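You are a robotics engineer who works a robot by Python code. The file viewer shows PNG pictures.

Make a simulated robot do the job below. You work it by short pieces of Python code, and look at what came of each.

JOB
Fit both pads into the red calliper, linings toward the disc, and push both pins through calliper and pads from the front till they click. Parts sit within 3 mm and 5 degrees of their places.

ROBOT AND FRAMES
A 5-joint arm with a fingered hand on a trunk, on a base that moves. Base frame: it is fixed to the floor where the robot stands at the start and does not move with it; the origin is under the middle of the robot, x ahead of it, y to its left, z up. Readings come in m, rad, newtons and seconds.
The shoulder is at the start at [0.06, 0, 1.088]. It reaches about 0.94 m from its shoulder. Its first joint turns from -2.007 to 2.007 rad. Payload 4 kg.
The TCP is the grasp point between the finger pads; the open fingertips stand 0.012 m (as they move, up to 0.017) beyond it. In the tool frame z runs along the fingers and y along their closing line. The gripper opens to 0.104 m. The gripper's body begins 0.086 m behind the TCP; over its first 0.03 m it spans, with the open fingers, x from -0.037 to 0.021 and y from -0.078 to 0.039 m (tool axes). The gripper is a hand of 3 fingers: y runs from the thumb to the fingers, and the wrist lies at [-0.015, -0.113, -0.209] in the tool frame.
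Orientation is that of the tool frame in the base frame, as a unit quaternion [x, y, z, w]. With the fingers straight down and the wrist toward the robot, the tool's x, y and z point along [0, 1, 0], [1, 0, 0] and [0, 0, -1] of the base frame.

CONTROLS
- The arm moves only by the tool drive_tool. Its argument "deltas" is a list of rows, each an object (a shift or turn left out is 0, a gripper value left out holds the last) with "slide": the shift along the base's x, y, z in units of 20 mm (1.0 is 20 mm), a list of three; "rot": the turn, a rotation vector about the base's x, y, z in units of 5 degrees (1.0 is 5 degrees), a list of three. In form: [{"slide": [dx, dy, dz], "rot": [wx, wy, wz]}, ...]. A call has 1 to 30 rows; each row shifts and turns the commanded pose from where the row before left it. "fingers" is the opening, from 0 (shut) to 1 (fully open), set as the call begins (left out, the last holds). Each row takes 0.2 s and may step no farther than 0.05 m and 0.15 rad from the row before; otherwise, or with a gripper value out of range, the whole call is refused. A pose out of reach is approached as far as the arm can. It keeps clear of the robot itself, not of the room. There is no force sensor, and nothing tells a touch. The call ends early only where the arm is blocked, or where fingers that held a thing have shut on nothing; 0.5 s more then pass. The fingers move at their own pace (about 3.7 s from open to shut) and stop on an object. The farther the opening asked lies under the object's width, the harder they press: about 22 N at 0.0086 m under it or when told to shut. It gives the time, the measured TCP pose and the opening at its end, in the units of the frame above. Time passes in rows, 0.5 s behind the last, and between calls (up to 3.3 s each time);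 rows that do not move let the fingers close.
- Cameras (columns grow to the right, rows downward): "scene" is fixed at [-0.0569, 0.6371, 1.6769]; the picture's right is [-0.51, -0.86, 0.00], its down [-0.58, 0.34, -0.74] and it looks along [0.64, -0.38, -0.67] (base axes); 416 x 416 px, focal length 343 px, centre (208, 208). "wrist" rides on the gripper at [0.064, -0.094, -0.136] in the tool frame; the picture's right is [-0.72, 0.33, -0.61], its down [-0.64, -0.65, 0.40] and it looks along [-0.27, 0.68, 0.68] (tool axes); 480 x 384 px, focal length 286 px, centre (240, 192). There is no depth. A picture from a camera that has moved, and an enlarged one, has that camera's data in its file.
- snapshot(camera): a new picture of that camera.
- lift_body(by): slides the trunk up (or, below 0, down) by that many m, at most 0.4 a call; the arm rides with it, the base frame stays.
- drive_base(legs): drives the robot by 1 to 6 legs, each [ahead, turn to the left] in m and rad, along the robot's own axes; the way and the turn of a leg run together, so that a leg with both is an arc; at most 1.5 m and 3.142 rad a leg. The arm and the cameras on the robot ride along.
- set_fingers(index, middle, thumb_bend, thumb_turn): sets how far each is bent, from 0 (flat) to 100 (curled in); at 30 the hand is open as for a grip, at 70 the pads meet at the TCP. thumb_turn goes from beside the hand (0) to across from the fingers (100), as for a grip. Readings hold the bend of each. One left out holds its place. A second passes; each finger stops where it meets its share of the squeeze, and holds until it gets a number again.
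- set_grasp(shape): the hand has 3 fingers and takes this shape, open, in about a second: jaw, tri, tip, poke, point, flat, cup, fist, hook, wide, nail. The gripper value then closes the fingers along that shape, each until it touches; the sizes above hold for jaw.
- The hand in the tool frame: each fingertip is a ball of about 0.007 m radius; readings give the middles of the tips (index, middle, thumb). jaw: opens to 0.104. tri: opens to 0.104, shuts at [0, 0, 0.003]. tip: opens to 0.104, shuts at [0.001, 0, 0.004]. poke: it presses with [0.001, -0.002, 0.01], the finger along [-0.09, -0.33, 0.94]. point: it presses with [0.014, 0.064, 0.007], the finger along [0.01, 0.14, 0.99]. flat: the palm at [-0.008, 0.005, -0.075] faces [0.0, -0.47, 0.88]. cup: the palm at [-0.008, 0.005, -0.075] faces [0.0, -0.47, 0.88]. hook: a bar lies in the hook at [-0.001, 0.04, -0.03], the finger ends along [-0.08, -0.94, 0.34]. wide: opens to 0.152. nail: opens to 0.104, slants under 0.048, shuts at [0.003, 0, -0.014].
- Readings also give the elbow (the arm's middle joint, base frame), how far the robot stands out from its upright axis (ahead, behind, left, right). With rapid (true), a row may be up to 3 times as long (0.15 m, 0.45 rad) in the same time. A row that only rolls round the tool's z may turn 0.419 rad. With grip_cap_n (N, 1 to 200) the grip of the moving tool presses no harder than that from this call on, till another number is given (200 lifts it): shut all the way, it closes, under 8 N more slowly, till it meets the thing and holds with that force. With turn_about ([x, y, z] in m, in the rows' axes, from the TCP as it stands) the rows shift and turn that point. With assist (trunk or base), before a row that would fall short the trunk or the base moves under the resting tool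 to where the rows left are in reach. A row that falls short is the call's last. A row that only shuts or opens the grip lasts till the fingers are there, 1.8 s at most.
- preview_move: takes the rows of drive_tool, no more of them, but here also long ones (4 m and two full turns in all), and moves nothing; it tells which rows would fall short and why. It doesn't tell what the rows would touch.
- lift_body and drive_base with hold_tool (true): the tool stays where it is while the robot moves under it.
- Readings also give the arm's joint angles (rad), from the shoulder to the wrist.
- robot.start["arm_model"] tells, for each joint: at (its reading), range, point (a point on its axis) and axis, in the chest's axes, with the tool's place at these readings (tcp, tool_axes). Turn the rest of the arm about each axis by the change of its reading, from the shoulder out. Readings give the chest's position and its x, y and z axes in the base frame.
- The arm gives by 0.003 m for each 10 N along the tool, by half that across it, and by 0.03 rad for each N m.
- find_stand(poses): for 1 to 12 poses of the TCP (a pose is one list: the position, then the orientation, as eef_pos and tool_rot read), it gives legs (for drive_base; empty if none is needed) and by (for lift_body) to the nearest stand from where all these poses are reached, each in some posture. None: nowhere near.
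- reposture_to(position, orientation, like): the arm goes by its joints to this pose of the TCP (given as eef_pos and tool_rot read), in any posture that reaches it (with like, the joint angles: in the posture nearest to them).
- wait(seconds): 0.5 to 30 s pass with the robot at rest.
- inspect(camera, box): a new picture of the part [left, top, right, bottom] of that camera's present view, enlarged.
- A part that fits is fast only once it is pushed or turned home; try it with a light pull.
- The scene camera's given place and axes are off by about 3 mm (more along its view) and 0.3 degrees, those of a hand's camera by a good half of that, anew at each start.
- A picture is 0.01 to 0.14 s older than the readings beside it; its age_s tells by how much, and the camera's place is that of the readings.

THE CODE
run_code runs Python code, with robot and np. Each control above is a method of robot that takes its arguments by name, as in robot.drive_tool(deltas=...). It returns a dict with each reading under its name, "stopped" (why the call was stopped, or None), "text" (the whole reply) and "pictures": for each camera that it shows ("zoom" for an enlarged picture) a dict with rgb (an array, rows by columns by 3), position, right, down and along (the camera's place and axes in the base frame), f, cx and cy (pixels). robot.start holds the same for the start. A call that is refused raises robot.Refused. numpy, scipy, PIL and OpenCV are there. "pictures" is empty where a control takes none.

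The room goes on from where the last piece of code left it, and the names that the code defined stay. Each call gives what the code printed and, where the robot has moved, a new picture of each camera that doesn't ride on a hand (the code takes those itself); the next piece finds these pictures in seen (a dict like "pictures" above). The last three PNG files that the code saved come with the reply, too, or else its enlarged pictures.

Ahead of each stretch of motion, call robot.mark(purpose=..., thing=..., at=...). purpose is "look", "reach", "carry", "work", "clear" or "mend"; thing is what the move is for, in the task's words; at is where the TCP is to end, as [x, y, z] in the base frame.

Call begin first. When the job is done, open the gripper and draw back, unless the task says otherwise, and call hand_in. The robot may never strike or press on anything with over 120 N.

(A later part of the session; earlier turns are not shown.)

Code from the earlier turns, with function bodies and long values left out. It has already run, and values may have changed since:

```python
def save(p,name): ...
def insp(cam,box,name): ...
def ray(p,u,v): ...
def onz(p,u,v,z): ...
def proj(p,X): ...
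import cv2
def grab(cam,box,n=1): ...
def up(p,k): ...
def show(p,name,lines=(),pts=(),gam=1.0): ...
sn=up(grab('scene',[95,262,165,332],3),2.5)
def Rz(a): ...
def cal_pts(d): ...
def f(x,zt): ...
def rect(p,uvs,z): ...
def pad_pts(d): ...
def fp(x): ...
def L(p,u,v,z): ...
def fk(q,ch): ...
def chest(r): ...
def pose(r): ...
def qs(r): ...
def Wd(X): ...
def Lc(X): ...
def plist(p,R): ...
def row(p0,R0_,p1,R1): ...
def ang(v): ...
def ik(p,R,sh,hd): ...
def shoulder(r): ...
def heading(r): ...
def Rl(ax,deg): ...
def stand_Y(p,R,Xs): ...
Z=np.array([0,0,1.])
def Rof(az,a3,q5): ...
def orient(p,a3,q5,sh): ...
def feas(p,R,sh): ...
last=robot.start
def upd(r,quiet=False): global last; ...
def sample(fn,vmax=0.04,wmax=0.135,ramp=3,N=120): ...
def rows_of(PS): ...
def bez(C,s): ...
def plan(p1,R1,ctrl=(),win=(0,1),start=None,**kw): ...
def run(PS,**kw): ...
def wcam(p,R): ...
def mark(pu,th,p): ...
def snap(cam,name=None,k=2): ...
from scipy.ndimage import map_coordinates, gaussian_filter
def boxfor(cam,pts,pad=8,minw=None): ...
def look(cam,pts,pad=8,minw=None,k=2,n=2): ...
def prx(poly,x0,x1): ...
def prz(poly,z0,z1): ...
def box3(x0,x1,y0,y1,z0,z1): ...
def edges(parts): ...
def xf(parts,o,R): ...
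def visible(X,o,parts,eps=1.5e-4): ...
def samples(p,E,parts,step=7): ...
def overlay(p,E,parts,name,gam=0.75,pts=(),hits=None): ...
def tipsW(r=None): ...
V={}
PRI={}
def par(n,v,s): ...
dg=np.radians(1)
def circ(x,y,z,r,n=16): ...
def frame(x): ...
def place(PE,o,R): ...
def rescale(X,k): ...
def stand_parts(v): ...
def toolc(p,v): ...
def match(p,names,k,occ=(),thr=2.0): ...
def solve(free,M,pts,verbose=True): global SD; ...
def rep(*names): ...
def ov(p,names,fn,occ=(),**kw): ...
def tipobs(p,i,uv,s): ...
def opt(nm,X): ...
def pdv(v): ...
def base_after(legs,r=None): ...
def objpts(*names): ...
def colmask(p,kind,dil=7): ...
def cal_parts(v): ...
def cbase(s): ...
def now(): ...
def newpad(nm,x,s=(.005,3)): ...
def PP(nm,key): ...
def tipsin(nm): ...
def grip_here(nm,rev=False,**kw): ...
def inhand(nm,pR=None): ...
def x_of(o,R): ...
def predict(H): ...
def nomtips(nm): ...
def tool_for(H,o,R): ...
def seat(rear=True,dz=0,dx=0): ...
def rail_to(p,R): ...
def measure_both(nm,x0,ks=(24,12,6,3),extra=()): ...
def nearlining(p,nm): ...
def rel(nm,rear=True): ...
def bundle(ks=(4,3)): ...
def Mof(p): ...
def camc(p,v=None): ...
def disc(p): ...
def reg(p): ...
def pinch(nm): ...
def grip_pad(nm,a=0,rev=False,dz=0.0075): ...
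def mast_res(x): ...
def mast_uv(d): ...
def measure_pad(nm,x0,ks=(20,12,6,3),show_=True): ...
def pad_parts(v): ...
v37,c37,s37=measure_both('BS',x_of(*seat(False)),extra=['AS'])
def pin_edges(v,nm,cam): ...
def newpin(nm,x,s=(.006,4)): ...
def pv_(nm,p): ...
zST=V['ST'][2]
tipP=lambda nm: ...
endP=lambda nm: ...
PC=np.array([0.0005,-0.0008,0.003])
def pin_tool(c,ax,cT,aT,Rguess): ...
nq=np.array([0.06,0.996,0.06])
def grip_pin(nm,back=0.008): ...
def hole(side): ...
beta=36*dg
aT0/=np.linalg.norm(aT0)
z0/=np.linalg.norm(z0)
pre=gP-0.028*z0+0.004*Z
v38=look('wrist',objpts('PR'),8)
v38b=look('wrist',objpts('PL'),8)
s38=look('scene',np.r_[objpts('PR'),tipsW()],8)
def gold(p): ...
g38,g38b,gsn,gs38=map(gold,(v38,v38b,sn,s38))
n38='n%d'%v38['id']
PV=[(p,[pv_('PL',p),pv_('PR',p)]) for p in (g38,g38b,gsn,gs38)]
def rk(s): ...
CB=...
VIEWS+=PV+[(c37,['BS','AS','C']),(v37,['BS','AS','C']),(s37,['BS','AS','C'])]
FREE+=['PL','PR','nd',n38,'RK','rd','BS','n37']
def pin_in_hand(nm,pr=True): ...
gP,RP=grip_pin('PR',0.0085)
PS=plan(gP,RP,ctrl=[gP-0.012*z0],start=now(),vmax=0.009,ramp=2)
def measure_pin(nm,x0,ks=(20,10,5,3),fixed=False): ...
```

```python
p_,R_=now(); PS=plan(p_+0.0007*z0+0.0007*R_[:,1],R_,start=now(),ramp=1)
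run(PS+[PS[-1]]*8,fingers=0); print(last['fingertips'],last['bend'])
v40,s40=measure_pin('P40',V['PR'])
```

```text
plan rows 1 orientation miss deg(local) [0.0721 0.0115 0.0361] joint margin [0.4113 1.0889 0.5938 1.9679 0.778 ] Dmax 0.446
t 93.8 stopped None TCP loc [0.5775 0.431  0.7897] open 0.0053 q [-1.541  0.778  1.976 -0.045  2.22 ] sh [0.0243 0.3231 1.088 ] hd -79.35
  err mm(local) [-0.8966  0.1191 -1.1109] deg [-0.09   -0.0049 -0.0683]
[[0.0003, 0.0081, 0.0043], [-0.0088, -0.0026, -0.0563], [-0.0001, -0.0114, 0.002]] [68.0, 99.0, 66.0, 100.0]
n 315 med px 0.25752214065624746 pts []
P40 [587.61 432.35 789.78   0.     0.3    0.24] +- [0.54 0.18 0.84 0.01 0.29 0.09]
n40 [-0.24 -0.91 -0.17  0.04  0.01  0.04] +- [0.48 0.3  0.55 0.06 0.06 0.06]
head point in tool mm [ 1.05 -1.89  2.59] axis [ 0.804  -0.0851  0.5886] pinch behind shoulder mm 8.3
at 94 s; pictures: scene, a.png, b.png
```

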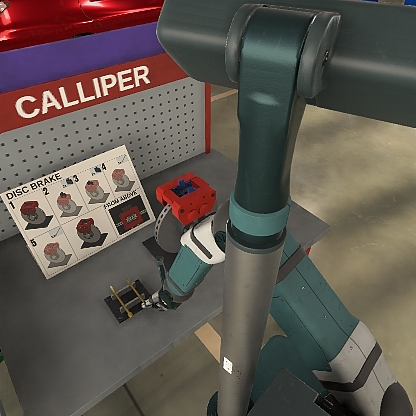

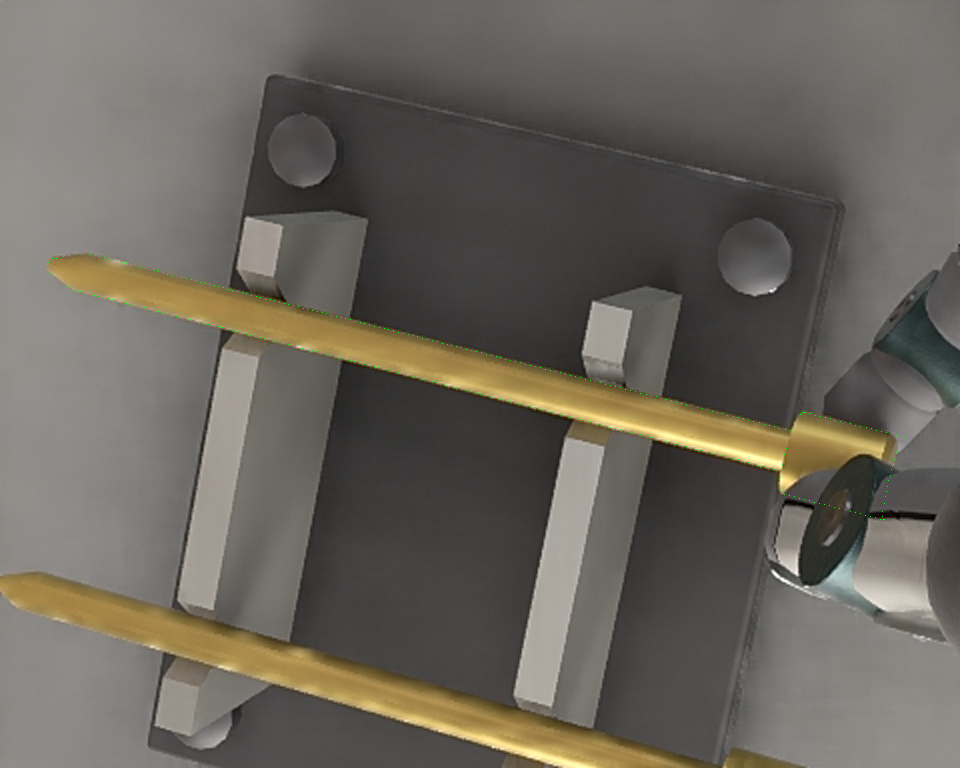

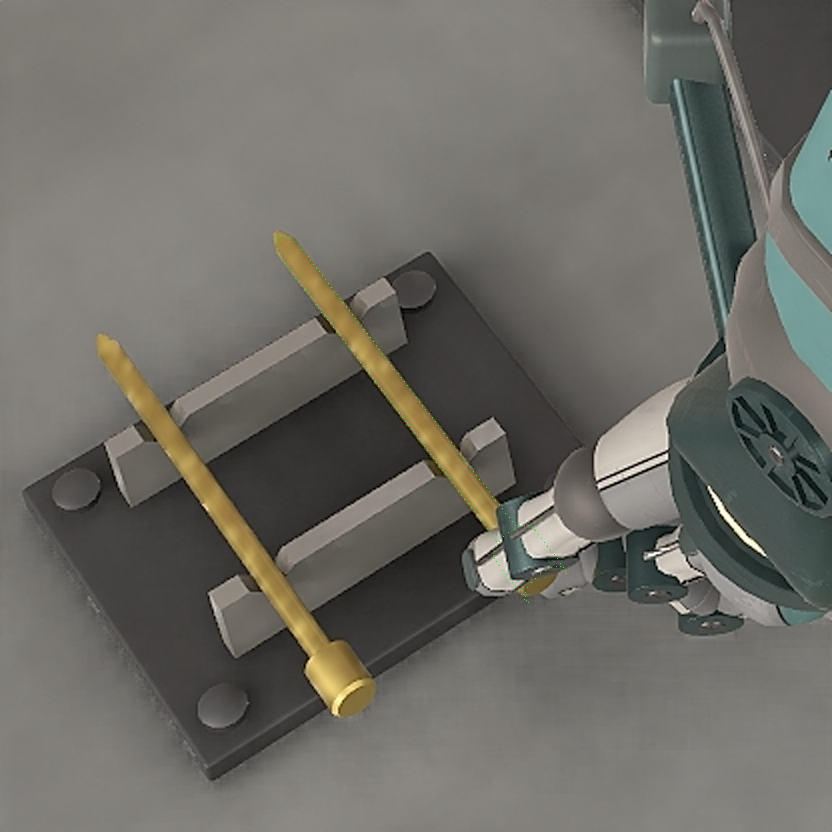

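```python
def pin_x(o,a): al=Lc(a); ax=np.cross([1,0,0],al); s=np.linalg.norm(ax); return np.r_[Lc(o),ax/max(s,1e-12)*np.arctan2(s,al[0])]
def predict_pin(G): tp,tR=now(); a=tR@G[1]; return pin_x(tp+tR@G[0]+0.008*a,a)
G40=pin_in_hand('P40'); hL,axC=hole(1); mark('carry','first pin',pin_tool(hL-0.135*axC,axC,*G40,now()[1])[0])
p_,R_=now(); PS=plan(p_+0.018*Z,R_,start=now(),vmax=0.007,ramp=2); run(PS); print(last['fingertips'],last['bend'])
v41,s41=measure_pin('P41',predict_pin(G40),ks=(30,20,10,5,3))
```

```text
head point in tool mm [ 1.05 -1.89  2.59] axis [ 0.804  -0.0851  0.5886] pinch behind shoulder mm 8.3
plan rows 4 orientation miss deg(local) [0.0275 0.0044 0.0138] joint margin [0.4123 1.0459 0.577  1.9628 0.7788] Dmax 0.445
t 94.9 stopped None TCP loc [0.5768 0.4321 0.807 ] open 0.0054 q [-1.545  0.731  1.991 -0.012  2.222] sh [0.0243 0.3231 1.088 ] hd -79.35
  err mm(local) [-0.2771  1.9668 -0.5299] deg [-0.0684 -0.0091 -0.0559]
[[0.0012, 0.0088, 0.0039], [-0.0077, -0.0031, -0.0581], [0.0011, -0.0109, 0.0022]] [67.0, 100.0, 66.0, 100.0]
n 306 med px 0.2621646912771939 pts []
P41 [587.23 433.18 807.58  -0.     2.57   1.39] +- [0.54 0.2  0.86 0.01 0.29 0.09]
n41 [-0.12 -0.66  0.42  0.04  0.01  0.02] +- [0.47 0.33 0.55 0.06 0.06 0.06]
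head point in tool mm [ 1.55 -1.64  2.14] axis [ 0.7798 -0.0687  0.6223] pinch behind shoulder mm 8.34
at 95 s; pictures: scene, a.png, b.png
```

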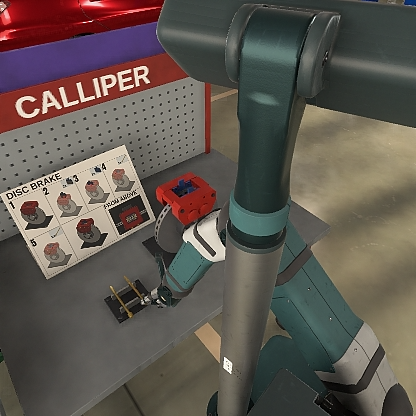

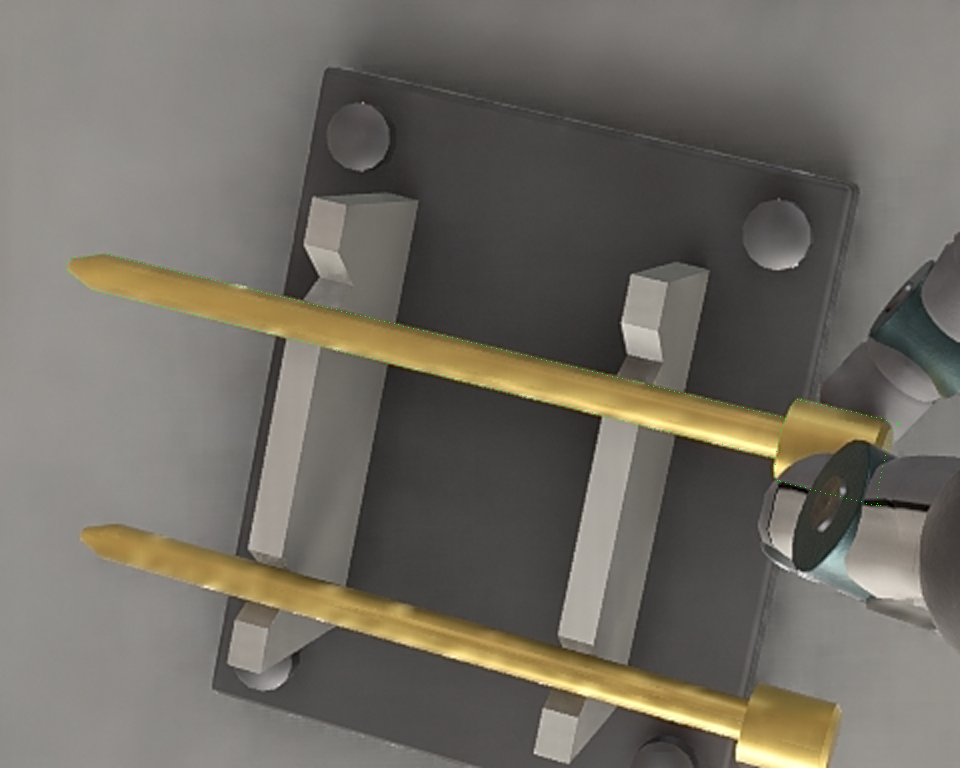

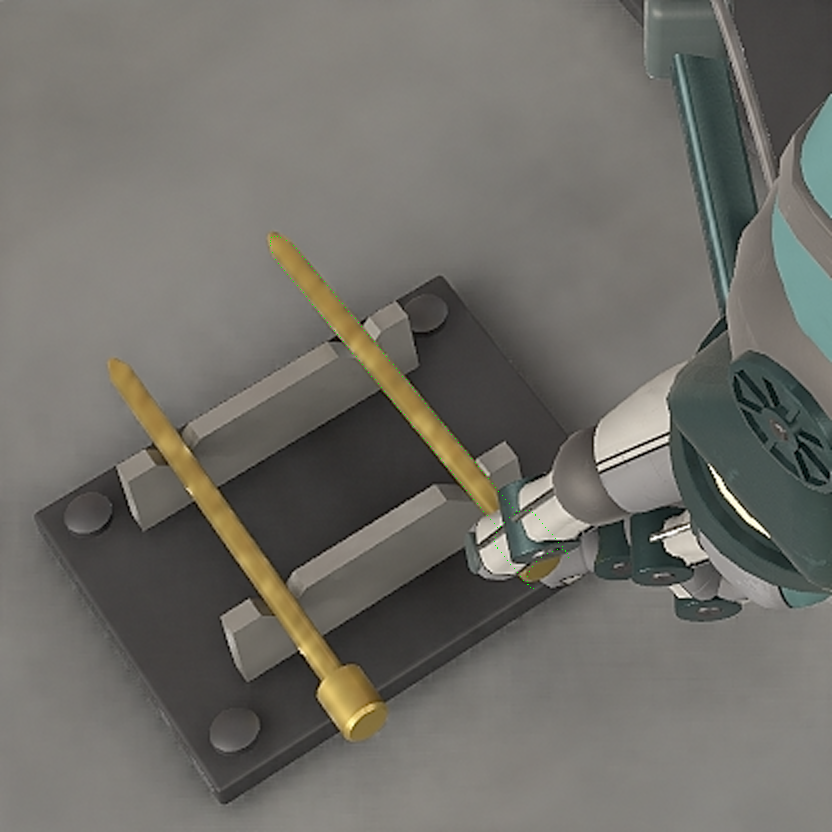

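```python
G41=pin_in_hand('P41')
def at_depth(G,side,depth,off=(0,0)):
    h_,ax=hole(side); return pin_tool(h_+(depth-V['nd'][0]-0.008)*ax+Wd([0,*off]),ax,*G,now()[1])
pt,Rt=at_depth(G41,1,-0.014)
PS=plan(pt,Rt,ctrl=[Wd([0.53,0.42,0.92]),Wd([0.475,0.25,1.02])],start=now(),vmax=0.03,ramp=4)
print(np.array([Lc(p+R@(G41[0]+0.1265*G41[1])) for p,R in PS]))
run(PS)
def measure_in(nm,x0,side,ks=(30,20,10,5,3),pads=('AS','BS')):
    newpin(nm,x0); h_,ax=hole(side); o,R=frame(V['C']); top=np.array([o+R@[x,y,z] for x,z in ((-.06,-.03),(-.06,0),(.06,0)) for y in (-.07,.07)])
    a=look('wrist',np.r_[objpts(nm),[h_]],8); c=look('wrist',top,4); t=look('wrist',[h_],30); b=look('scene',np.r_[objpts(nm),[h_]],6); reg(a); n='n%d'%a['id']; PRI[n][1][:3]=.001
    for p in (c,t): p['mask']=colmask(p,'rb',9)&~colmask(p,'g',6)
    for k in (14,8,4,3): solve([n],match(c,['C',*pads],k)+match(t,['C'],k*1.5),[],k==3)
    G_=[gold(p) for p in (a,t,b)]; names=[pv_(nm,p) for p in G_]
    for k in ks: solve([nm],sum([match(p,[q],k,['C',*pads]) for p,q in zip(G_,names) if k<15 or p is not G_[1]],[]),[],k==3)
    rep(nm,n); pin_in_hand(nm); pin_rel(nm,side)
    for p,q,fn in zip((a,t,b),names,('a.png','b.png','c.png')): ov(p,[q,'C'],fn,pads)
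    return a,c,t,b
def pin_rel(nm,side):
    h_,ax=hole(side); Rc=frame(V['C'])[1]; o,R=frame(V[nm]); a=Rc.T@R[:,0]; s=Rc.T@(o-h_); tip=s+a*V['nd'][0]
    print('tip vs hole mm',np.round(tip*1000,2),'shoulder',np.round(s*1000,2),'at face',np.round((s-a*s[0]/a[0])[1:]*1000,2),'yaw,rise deg',np.round(a[1:]/dg,2)); return tip,s,a
m42=measure_in('P42',predict_pin(G41),1)
```

```text
head point in tool mm [ 1.55 -1.64  2.14] axis [ 0.7798 -0.0687  0.6223] pinch behind shoulder mm 8.34
plan rows 15 orientation miss deg(local) [ 0. -0. -0.] joint margin [0.4097 0.3889 0.2879 1.6569 0.7762] Dmax 0.441
[[0.7056 0.4362 0.8022]
 [0.7029 0.4363 0.8089]
 [0.6975 0.4352 0.8219]
 [0.6894 0.431  0.8409]
 [0.6791 0.421  0.865 ]
 [0.6693 0.4072 0.8875]
 [0.6601 0.3903 0.9086]
 [0.6517 0.3709 0.9283]
 [0.6441 0.3495 0.9468]
 [0.6372 0.3264 0.964 ]
 [0.6314 0.3018 0.98  ]
 [0.627  0.2762 0.9946]
 [0.6246 0.2496 1.0074]
 [0.6255 0.2297 1.0152]
 [0.6289 0.2174 1.0184]
 [0.6321 0.2124 1.0188]]
t 98.4 stopped None TCP loc [0.5039 0.2099 1.0201] open 0.0057 q [-1.086  0.096  2.196  0.351  1.731] sh [0.0241 0.3231 1.088 ] hd -79.35
  err mm(local) [ 0.8822 -0.6465  1.617 ] deg [-0.1315 -0.0645 -0.1336]
n 421 med px 0.3071618729784559 pts []
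n 165 med px 0.24241004722722764 pts []
P42 [ 515.15  213.6  1020.42    0.      4.05   -0.81] +- [0.22 0.11 0.28 0.01 0.25 0.13]
n42 [ 0.88  0.76 -0.47 -0.07  0.01  0.09] +- 
head point in tool mm [ 1.13 -3.55  1.94] axis [ 0.7504 -0.0139  0.6609] pinch behind shoulder mm 7.81
tip vs hole mm [-12.8   -0.46  -6.73] shoulder [-130.91    1.47    1.64] at face [-0.67 -7.63] yaw,rise deg [-0.93 -4.05]
at 98 s; pictures: scene, a.png, b.png, c.png
```

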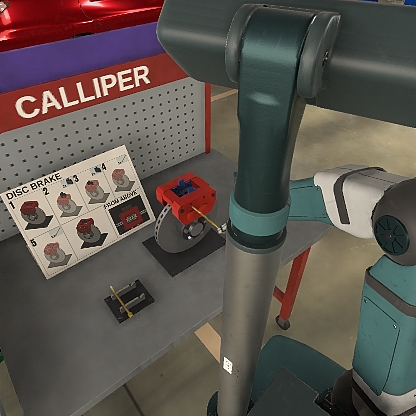

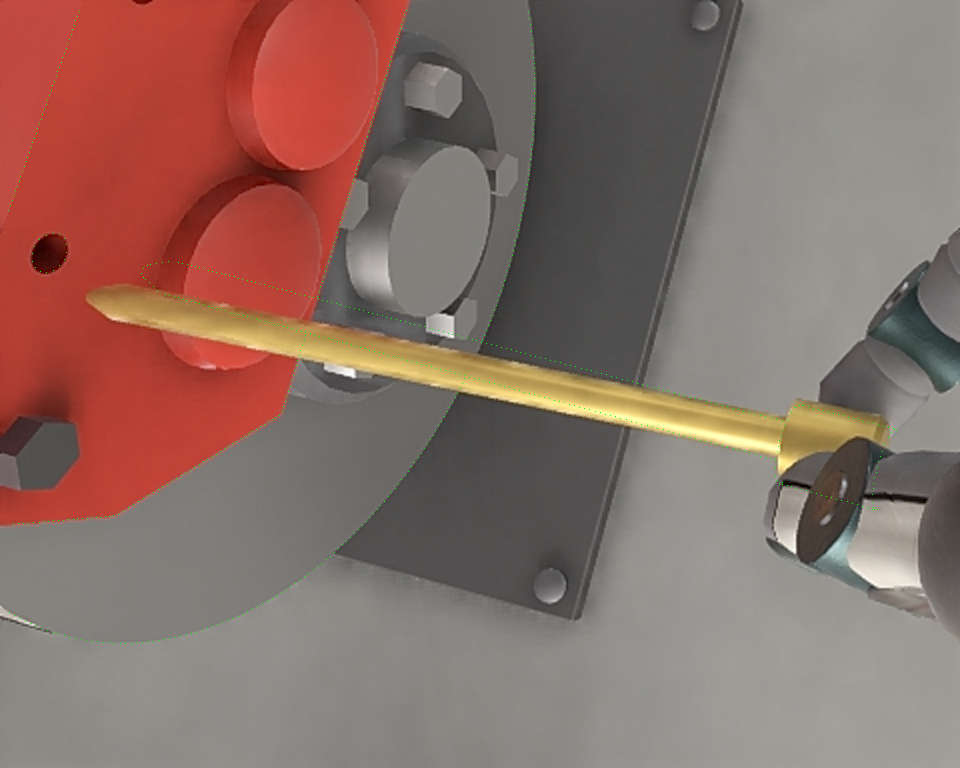

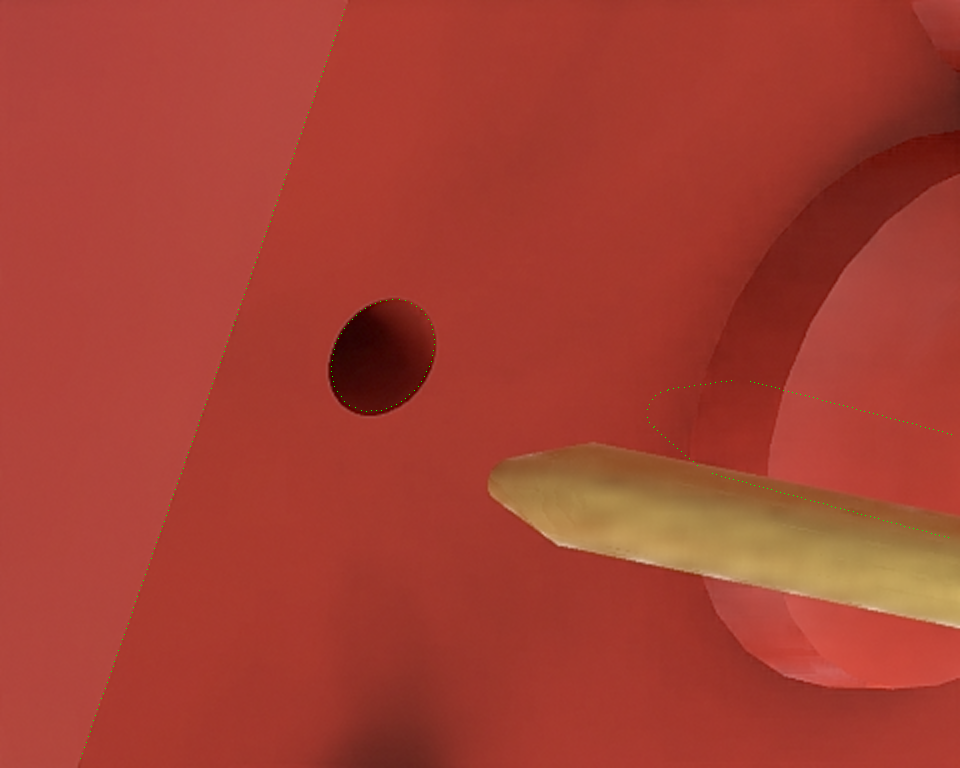

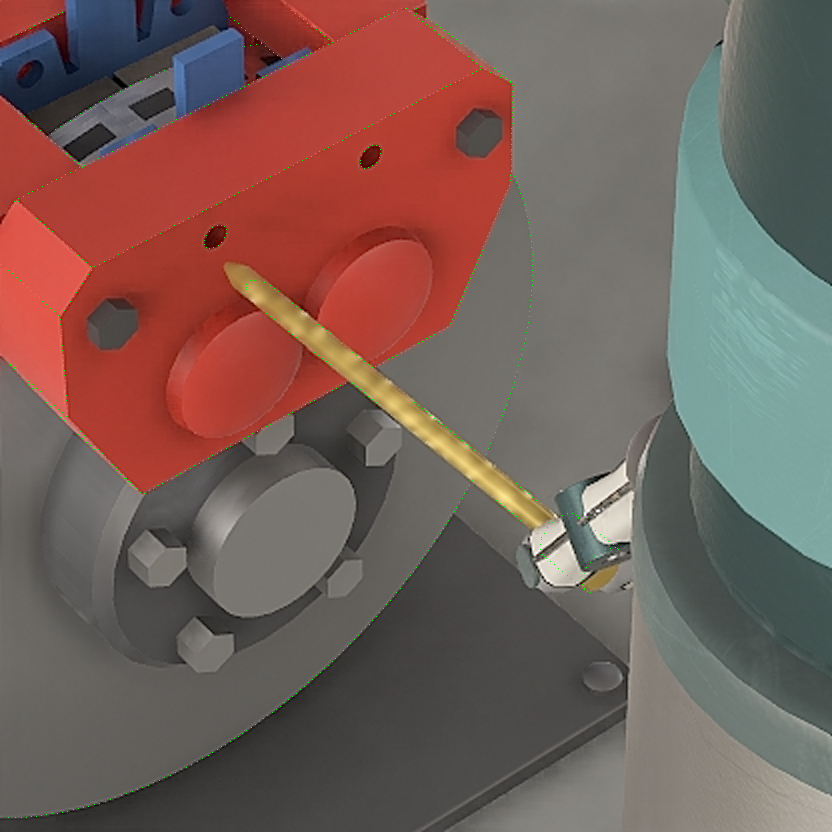

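```python
def find_tip(p,nm):
    c=camc(p); o,R=frame(V[nm]); a,b=proj(c,o+.06*R[:,0]),proj(c,o+V['nd'][0]*R[:,0]); d=(b-a)/np.linalg.norm(b-a)
    im=gaussian_filter(np.clip(p['rgb'],1,255),(1,1,0)); m=(im[...,1]-im[...,2]>32)&(im[...,0]>im[...,1])&(im[...,0]<1.9*im[...,1])
    n,lab,st,_=cv2.connectedComponentsWithStats(m.astype(np.uint8)); best=None
    for i in range(1,n):
        if st[i,4]<800: continue
        ys,xs=np.nonzero(lab==i); P=np.c_[xs,ys]+.5; dist=np.min(np.linalg.norm(P-b,axis=1))
        if best is None or dist<best[0]: best=(dist,P)
    P=best[1]; s=P@d; return P[s>s.max()-3].mean(0)-d*0.0007*c['f']/((o+V['nd'][0]*R[:,0]-c['position'])@c['along'])
def fit_in(nm,views,side,G=None,tipvis=True,pads=('AS','BS')):
    a,c,t,b=views; pts=[]
    if G is not None:
        tp,tR=toolc(a,V); hp=tp+tR@G[0]; V[nm]=predict_pin(G); PRI[nm]=(V[nm].copy(),np.array([.0008]*3+[1e-4,4*dg,4*dg]))
    if tipvis: solve([nm],[],[(p,tipP(nm),find_tip(p,nm),3) for p in (a,b)],True)
    G_=[gold(p) for p in (a,t,b)]; names=[pv_(nm,p) for p in G_]
    for k in (9,6,4,3): solve([nm],sum([match(p,[q],k*(2 if p is G_[1] else 1),['C',*pads]) for p,q in zip(G_,names)],[]),[],k==3)
    rep(nm); pin_in_hand(nm); pin_rel(nm,side)
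    for p,q,fn in zip((a,t,b),names,('a.png','b.png','c.png')): ov(p,[q,'C'],fn,pads)
fit_in('P42',m42,1,G41)
```

```text
n 0 med px 0 pts [ 0.2 -0.1 -0.4 -0.3]
n 383 med px 0.26681260947005014 pts []
P42 [ 515.81  212.92 1019.32    0.     -0.56    2.22] +- [0.13 0.05 0.2  0.01 0.13 0.04]
head point in tool mm [ 1.26 -1.68  3.01] axis [ 0.768  -0.1039  0.6319] pinch behind shoulder mm 8.68
tip vs hole mm [-11.91   5.12   1.68] shoulder [-130.25    0.79    0.53] at face [5.56 1.8 ] yaw,rise deg [2.1  0.56]
at 98 s; pictures: a.png, b.png, c.png
```

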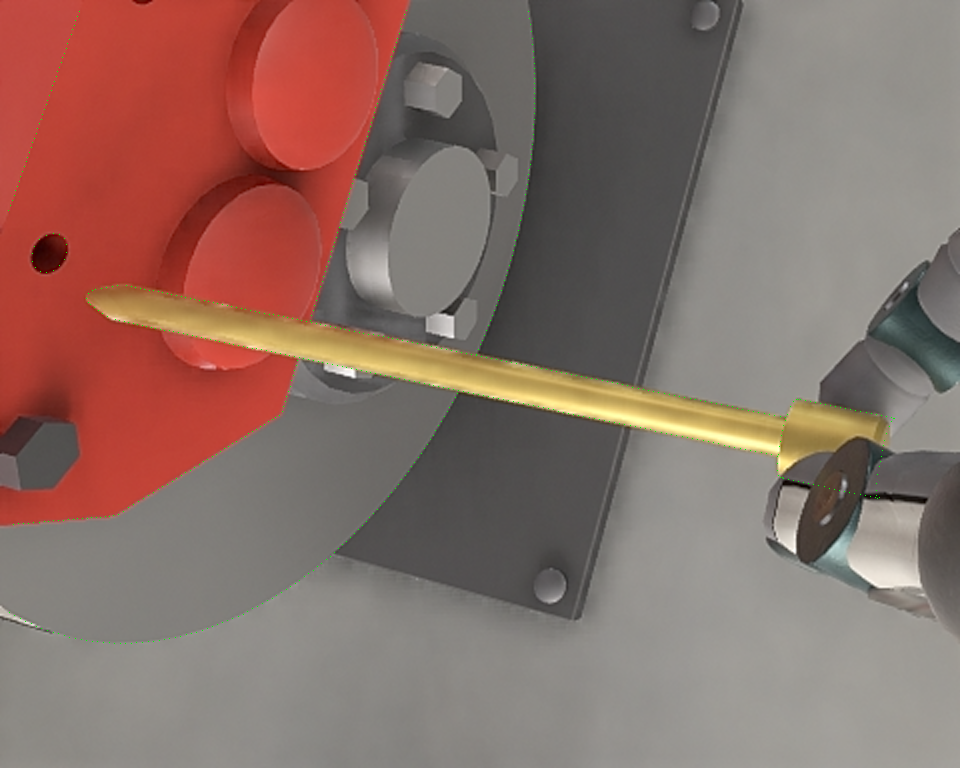

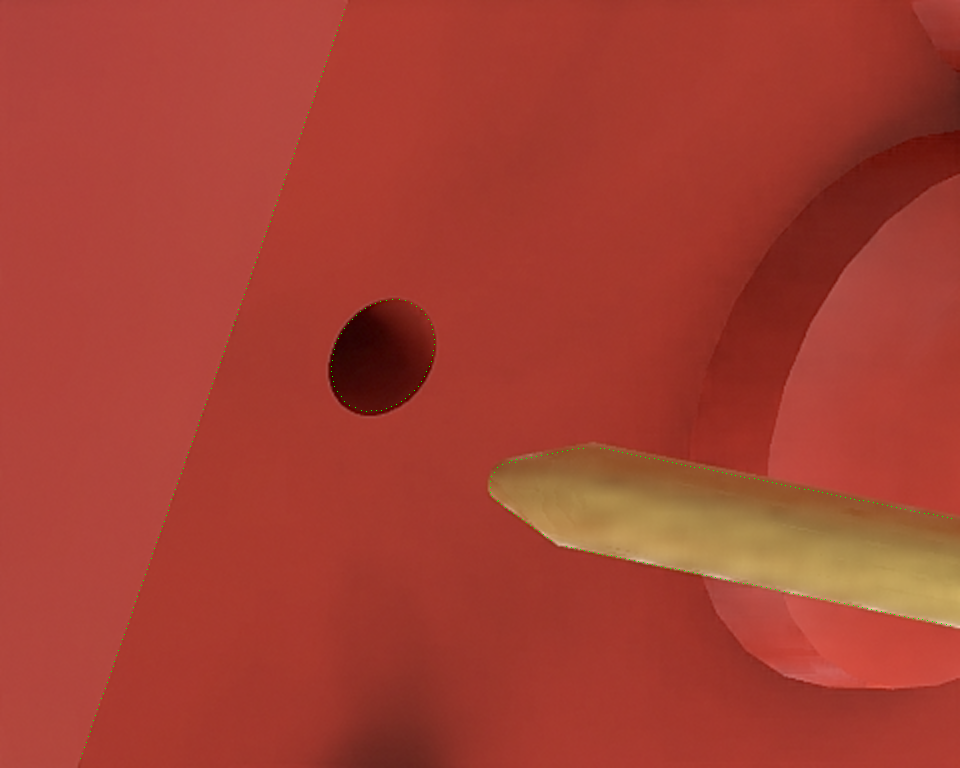

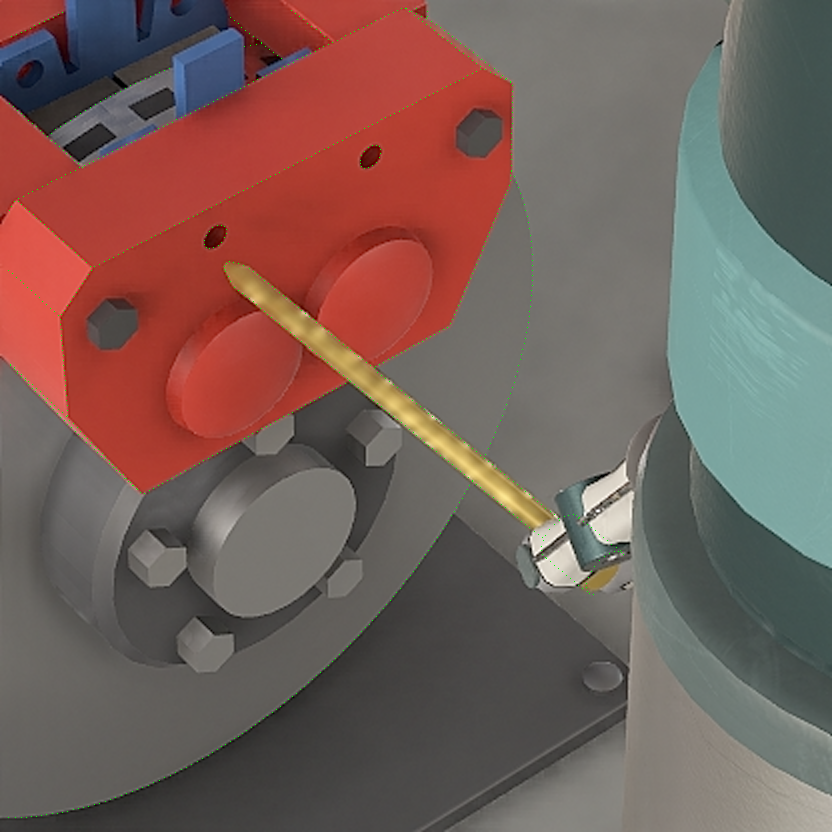

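```python
def measure_in(nm,G,side,tipvis=True,pads=('AS','BS')):
    newpin(nm,predict_pin(G)); h_,ax=hole(side); o,R=frame(V['C']); top=np.array([o+R@[x,y,z] for x,z in ((-.06,-.03),(-.06,0),(.06,0)) for y in (-.07,.07)])
    ends=np.array([frame(V[nm])[0]-0.017*ax,h_+0.004*ax])
    a=look('wrist',ends,14); c=look('wrist',top,4); t=look('wrist',[h_],30); b=look('scene',ends,6); reg(a); n='n%d'%a['id']; PRI[n][1][:3]=.001
    for p in (c,t): p['mask']=colmask(p,'rb',9)&~colmask(p,'g',6)
    for k in (14,8,4,3): solve([n],match(c,['C',*pads],k)+match(t,['C'],k*1.5),[],k==3)
    rep(n); fit_in(nm,(a,c,t,b),side,G,tipvis,pads); return a,c,t,b
VIEWS+=[(m42[1],['C','AS','BS']),(m42[2],['C'])]; FREE+=['n42']; PRI['n42'][1][:3]=.0006; bundle((3,)); rep('C','cd','dW','dS')
fit_in('P42',m42,1,G41); G42=pin_in_hand('P42',False)
PS=plan(*at_depth(G42,1,-0.003),start=now(),vmax=0.004,wmax=0.02,ramp=2); run(PS)
m43=measure_in('P43',G42,1)
```

```text
C [ 703.9   188.62 1028.7     0.     -0.      0.14] +- [0.3  0.23 0.4  0.01 0.01 0.04]
cd [ 26.26  57.92  59.88  38.76  67.78  -2.58  69.92 -10.01 -43.32  49.85 -82.05  23.96 -10.     3.34 -21.64  10.1  -18.   119.85] +- [0.03 0.06 0.07 0.05 0.07 0.05 0.07 0.07 0.14 0.1  0.12 0.06 0.05 0.03 0.11 0.02 0.05 0.14]
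dW [-0.49 -1.53 -1.57 -0.13 -0.11  0.22] +- [0.22 0.23 0.33 0.03 0.03 0.05]
dS [ 0.63 -0.06 -3.92 -0.05 -0.02  0.07] +- [0.8  0.72 0.73 0.02 0.03 0.04]
n 0 med px 0 pts [ 0.2 -0.1 -0.3 -0.3]
n 382 med px 0.2829626843503823 pts []
P42 [ 515.6   212.92 1019.25    0.     -0.57    2.24] +- [0.13 0.05 0.21 0.01 0.14 0.04]
head point in tool mm [ 1.28 -1.7   3.17] axis [ 0.768  -0.1043  0.6319] pinch behind shoulder mm 8.8
tip vs hole mm [-12.     5.13   1.72] shoulder [-130.32    0.79    0.55] at face [5.58 1.84] yaw,rise deg [2.1  0.57]
plan rows 4 orientation miss deg(local) [ 0. -0. -0.] joint margin [0.8594 0.4119 0.3725 1.6248 1.2147] Dmax 0.395
t 99.6 stopped None TCP loc [0.5128 0.2094 1.0186] open 0.0057 q [-1.091  0.124  2.159  0.377  1.777] sh [0.0242 0.323  1.088 ] hd -79.35
  err mm(local) [-0.5619 -0.6667 -0.5389] deg [-0.2357 -0.0714  0.1629]
n 423 med px 0.28037014432776003 pts []
n43 [-0.1  -0.22 -0.38  0.02  0.02  0.01] +- [0.16 0.13 0.19 0.05 0.05 0.05]
n 0 med px 0 pts [-0.4 -0.8 -0.8  0.7]
n 365 med px 0.24984099951683966 pts []
P43 [ 523.96  211.32 1017.36    0.     -0.22    0.24] +- [0.14 0.06 0.21 0.01 0.15 0.04]
head point in tool mm [ 1.18 -1.45  3.55] axis [ 0.7699 -0.1051  0.6295] pinch behind shoulder mm 8.94
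tip vs hole mm [-3.56 -0.62 -0.88] shoulder [-121.96   -0.83   -1.34] at face [-0.61 -0.87] yaw,rise deg [0.1  0.22]
at 100 s; pictures: scene, a.png, b.png, c.png
```

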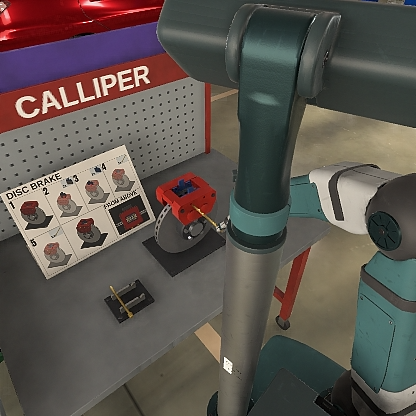

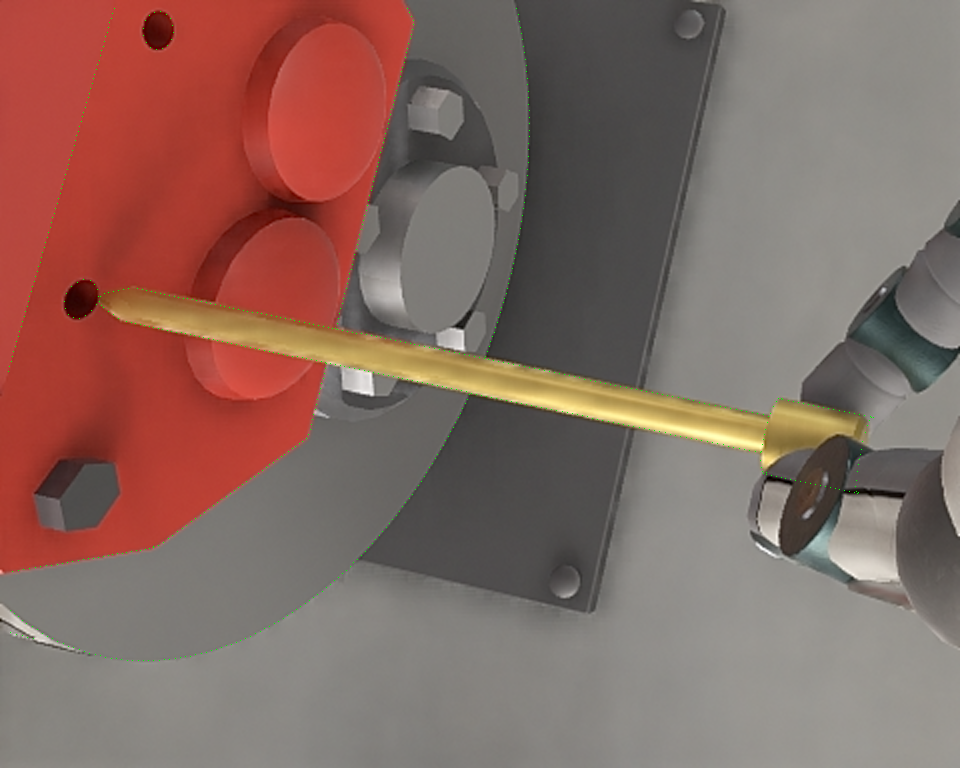

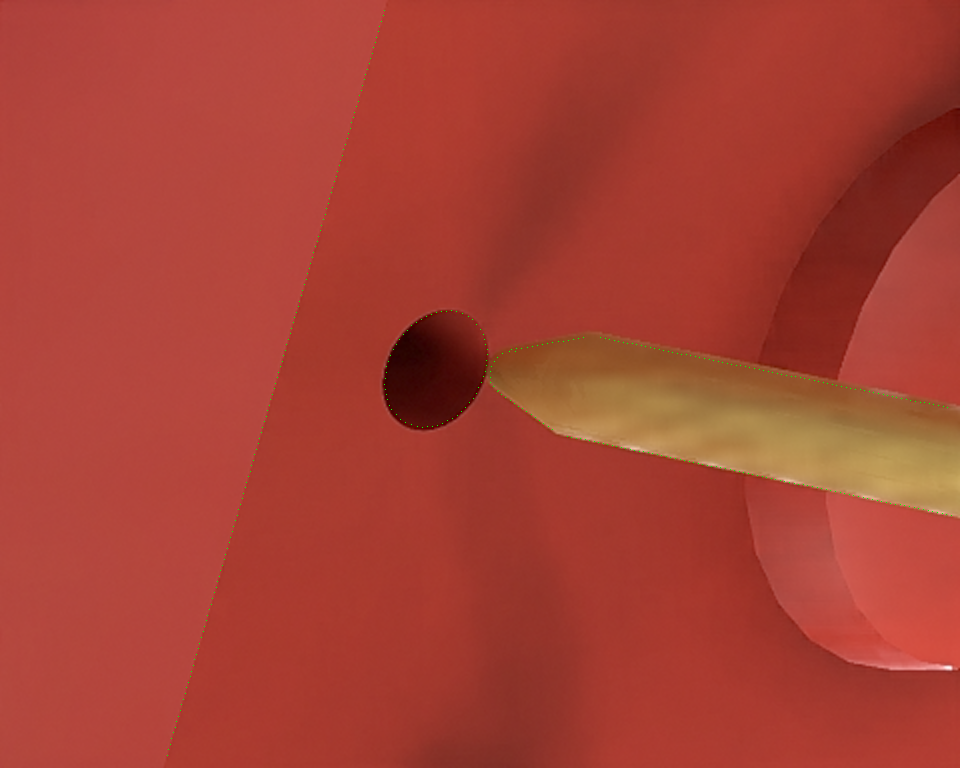

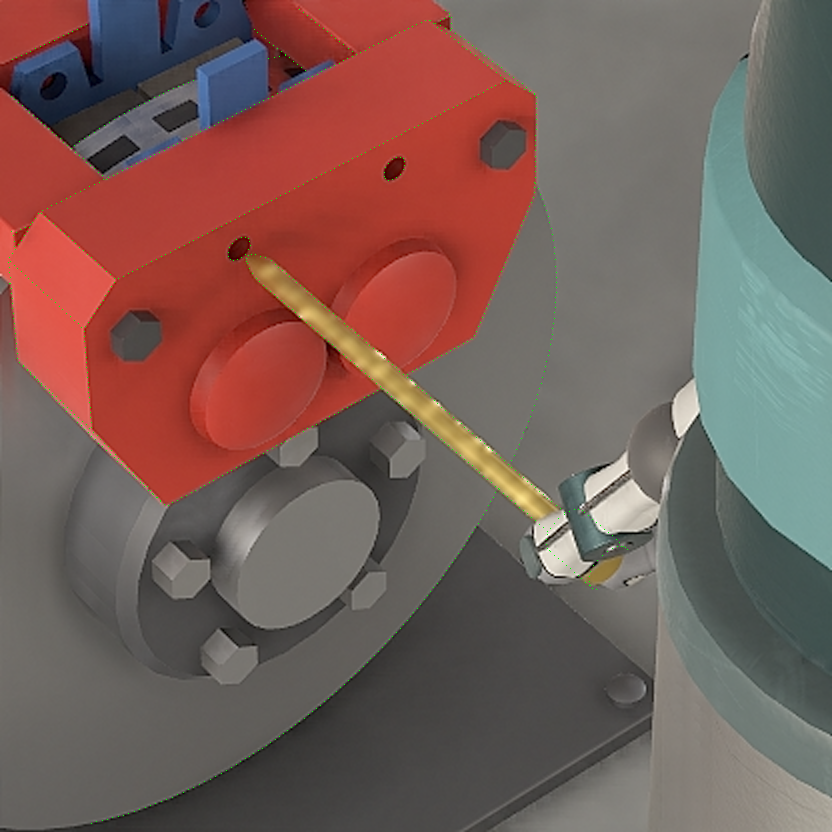

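```python
G43=pin_in_hand('P43',False); mark('work','first pin',at_depth(G43,1,0.1184)[0])
PS=plan(*at_depth(G43,1,0.015),ctrl=[at_depth(G43,1,-0.003)[0]],start=now(),vmax=0.004,wmax=0.02,ramp=2); run(PS)
m44=measure_in('P44',G43,1,False)
```

```text
plan rows 6 orientation miss deg(local) [ 0. -0. -0.] joint margin [0.8489 0.4384 0.4063 1.6044 1.2043] Dmax 0.412
t 101.0 stopped None TCP loc [0.532  0.2113 1.0191] open 0.0057 q [-1.107  0.171  2.089  0.41   1.796] sh [0.0243 0.3231 1.088 ] hd -79.35
  err mm(local) [ 0.7557  1.2647 -0.4833] deg [-0.0557  0.182   0.0208]
n 546 med px 0.3363827728149311 pts []
n44 [ 0.39 -0.45  0.82  0.05  0.07 -0.02] +- [0.12 0.12 0.17 0.05 0.05 0.04]
n 356 med px 0.2652072201991322 pts []
P44 [ 543.73  212.76 1019.38   -0.      0.44   -0.32] +- [0.15 0.05 0.25 0.01 0.24 0.04]
head point in tool mm [ 1.54 -1.61  3.32] axis [ 0.7719 -0.0968  0.6283] pinch behind shoulder mm 9.08
tip vs hole mm [16.22 -0.38 -0.24] shoulder [-102.18    0.57    0.68] at face [-0.25 -0.11] yaw,rise deg [-0.46 -0.44]
at 101 s; pictures: scene, a.png, b.png, c.png
```

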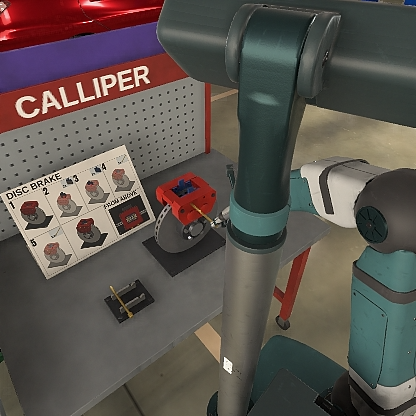

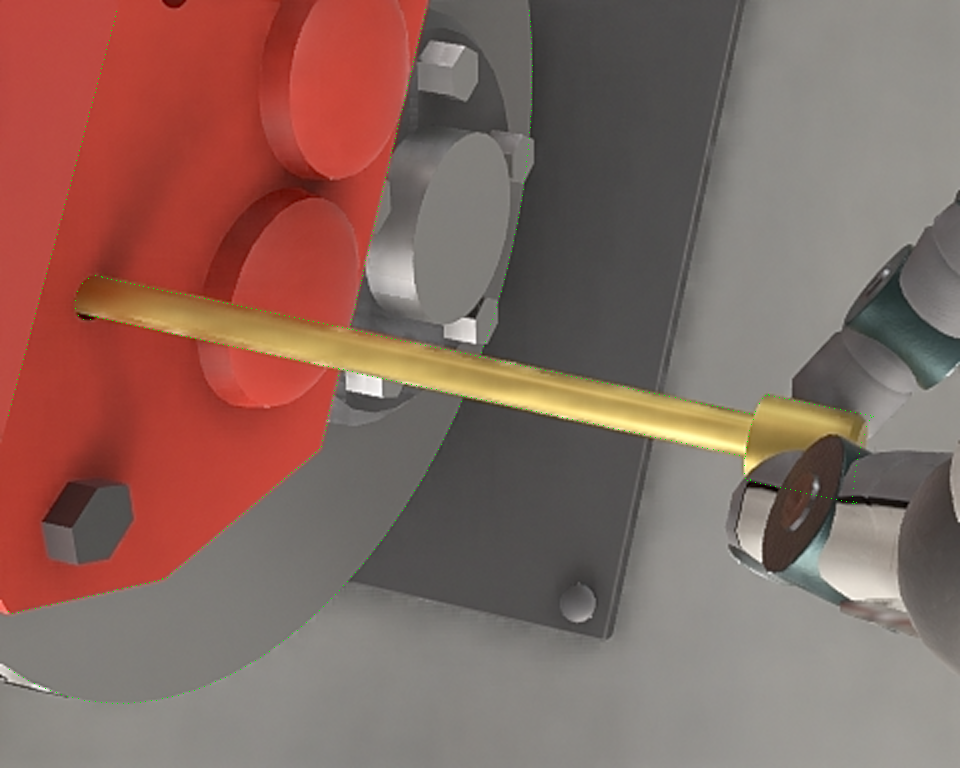

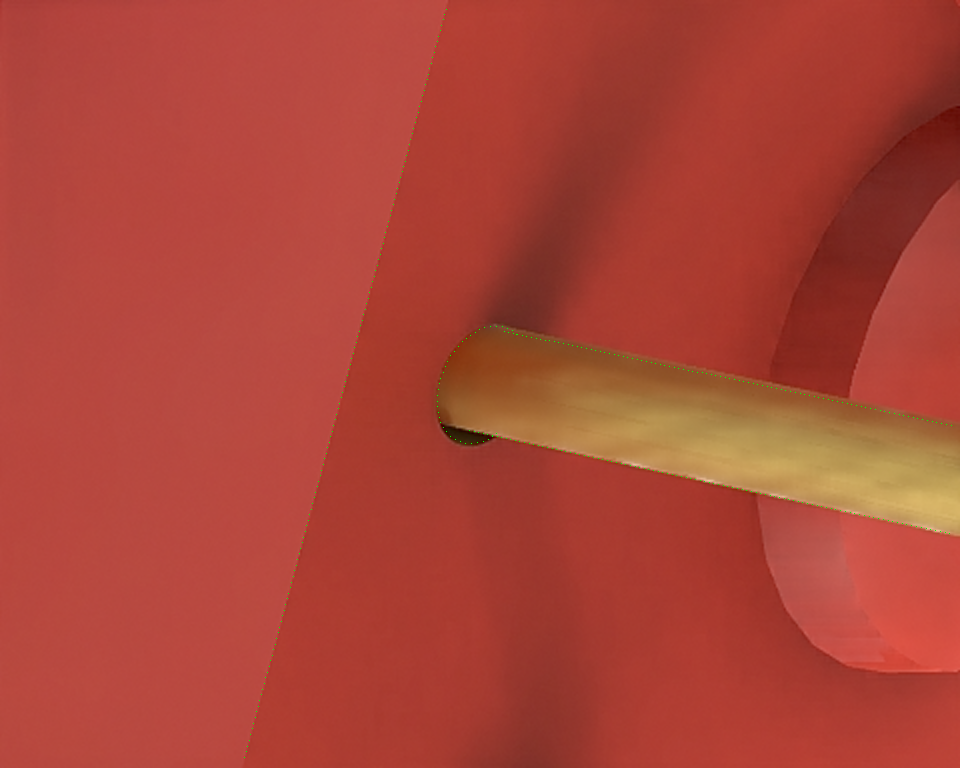

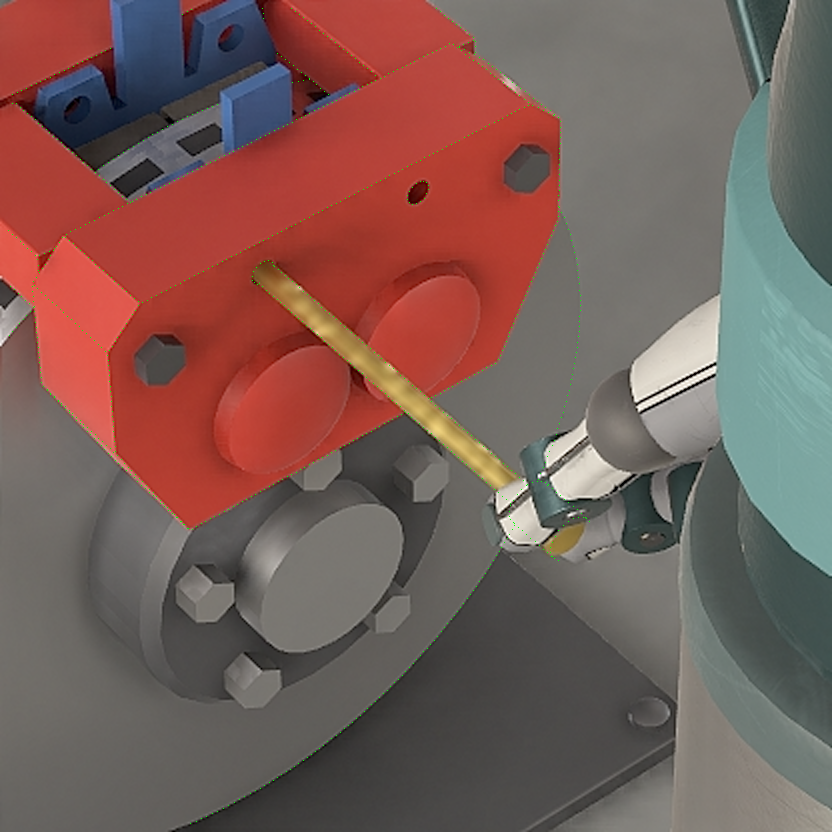

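```python
G44=(pin_in_hand('P44',False)[0],G43[1])
PS=plan(*at_depth(G44,1,0.072),ctrl=[at_depth(G44,1,0.025)[0]],start=now(),vmax=0.007,wmax=0.02,ramp=2); run(PS)
m45=measure_in('P45',G44,1,False); ov(m45[1],[pv_('P45',m45[1]),'C','AS','BS'],'b.png')
```

```text
plan rows 9 orientation miss deg(local) [ 0. -0.  0.] joint margin [0.8201 0.4858 0.4773 1.5468 1.1719] Dmax 0.465
t 103.1 stopped None TCP loc [0.5843 0.2093 1.0191] open 0.0057 q [-1.131  0.304  1.911  0.461  1.827] sh [0.0248 0.3257 1.0895] hd -79.35
  err mm(local) [-3.7338 -0.9794 -0.0383] deg [-0.025   0.1764 -0.2995]
n 1052 med px 0.3337840844449994 pts []
n45 [-0.53 -0.19 -0.19  0.02  0.01  0.  ] +- [0.05 0.08 0.09 0.05 0.02 0.03]
n 318 med px 0.591419777121658 pts []
P45 [ 595.11  211.53 1018.18   -0.     -0.35    0.69] +- [0.15 0.04 0.24 0.01 0.3  0.06]
head point in tool mm [ 1.18 -1.57  3.55] axis [ 0.767  -0.1225  0.6299] pinch behind shoulder mm 8.97
tip vs hole mm [67.58  0.35  0.2 ] shoulder [-50.81  -0.79  -0.52] at face [-0.3  -0.21] yaw,rise deg [0.56 0.35]
at 103 s; pictures: scene, a.png, c.png, b.png
```

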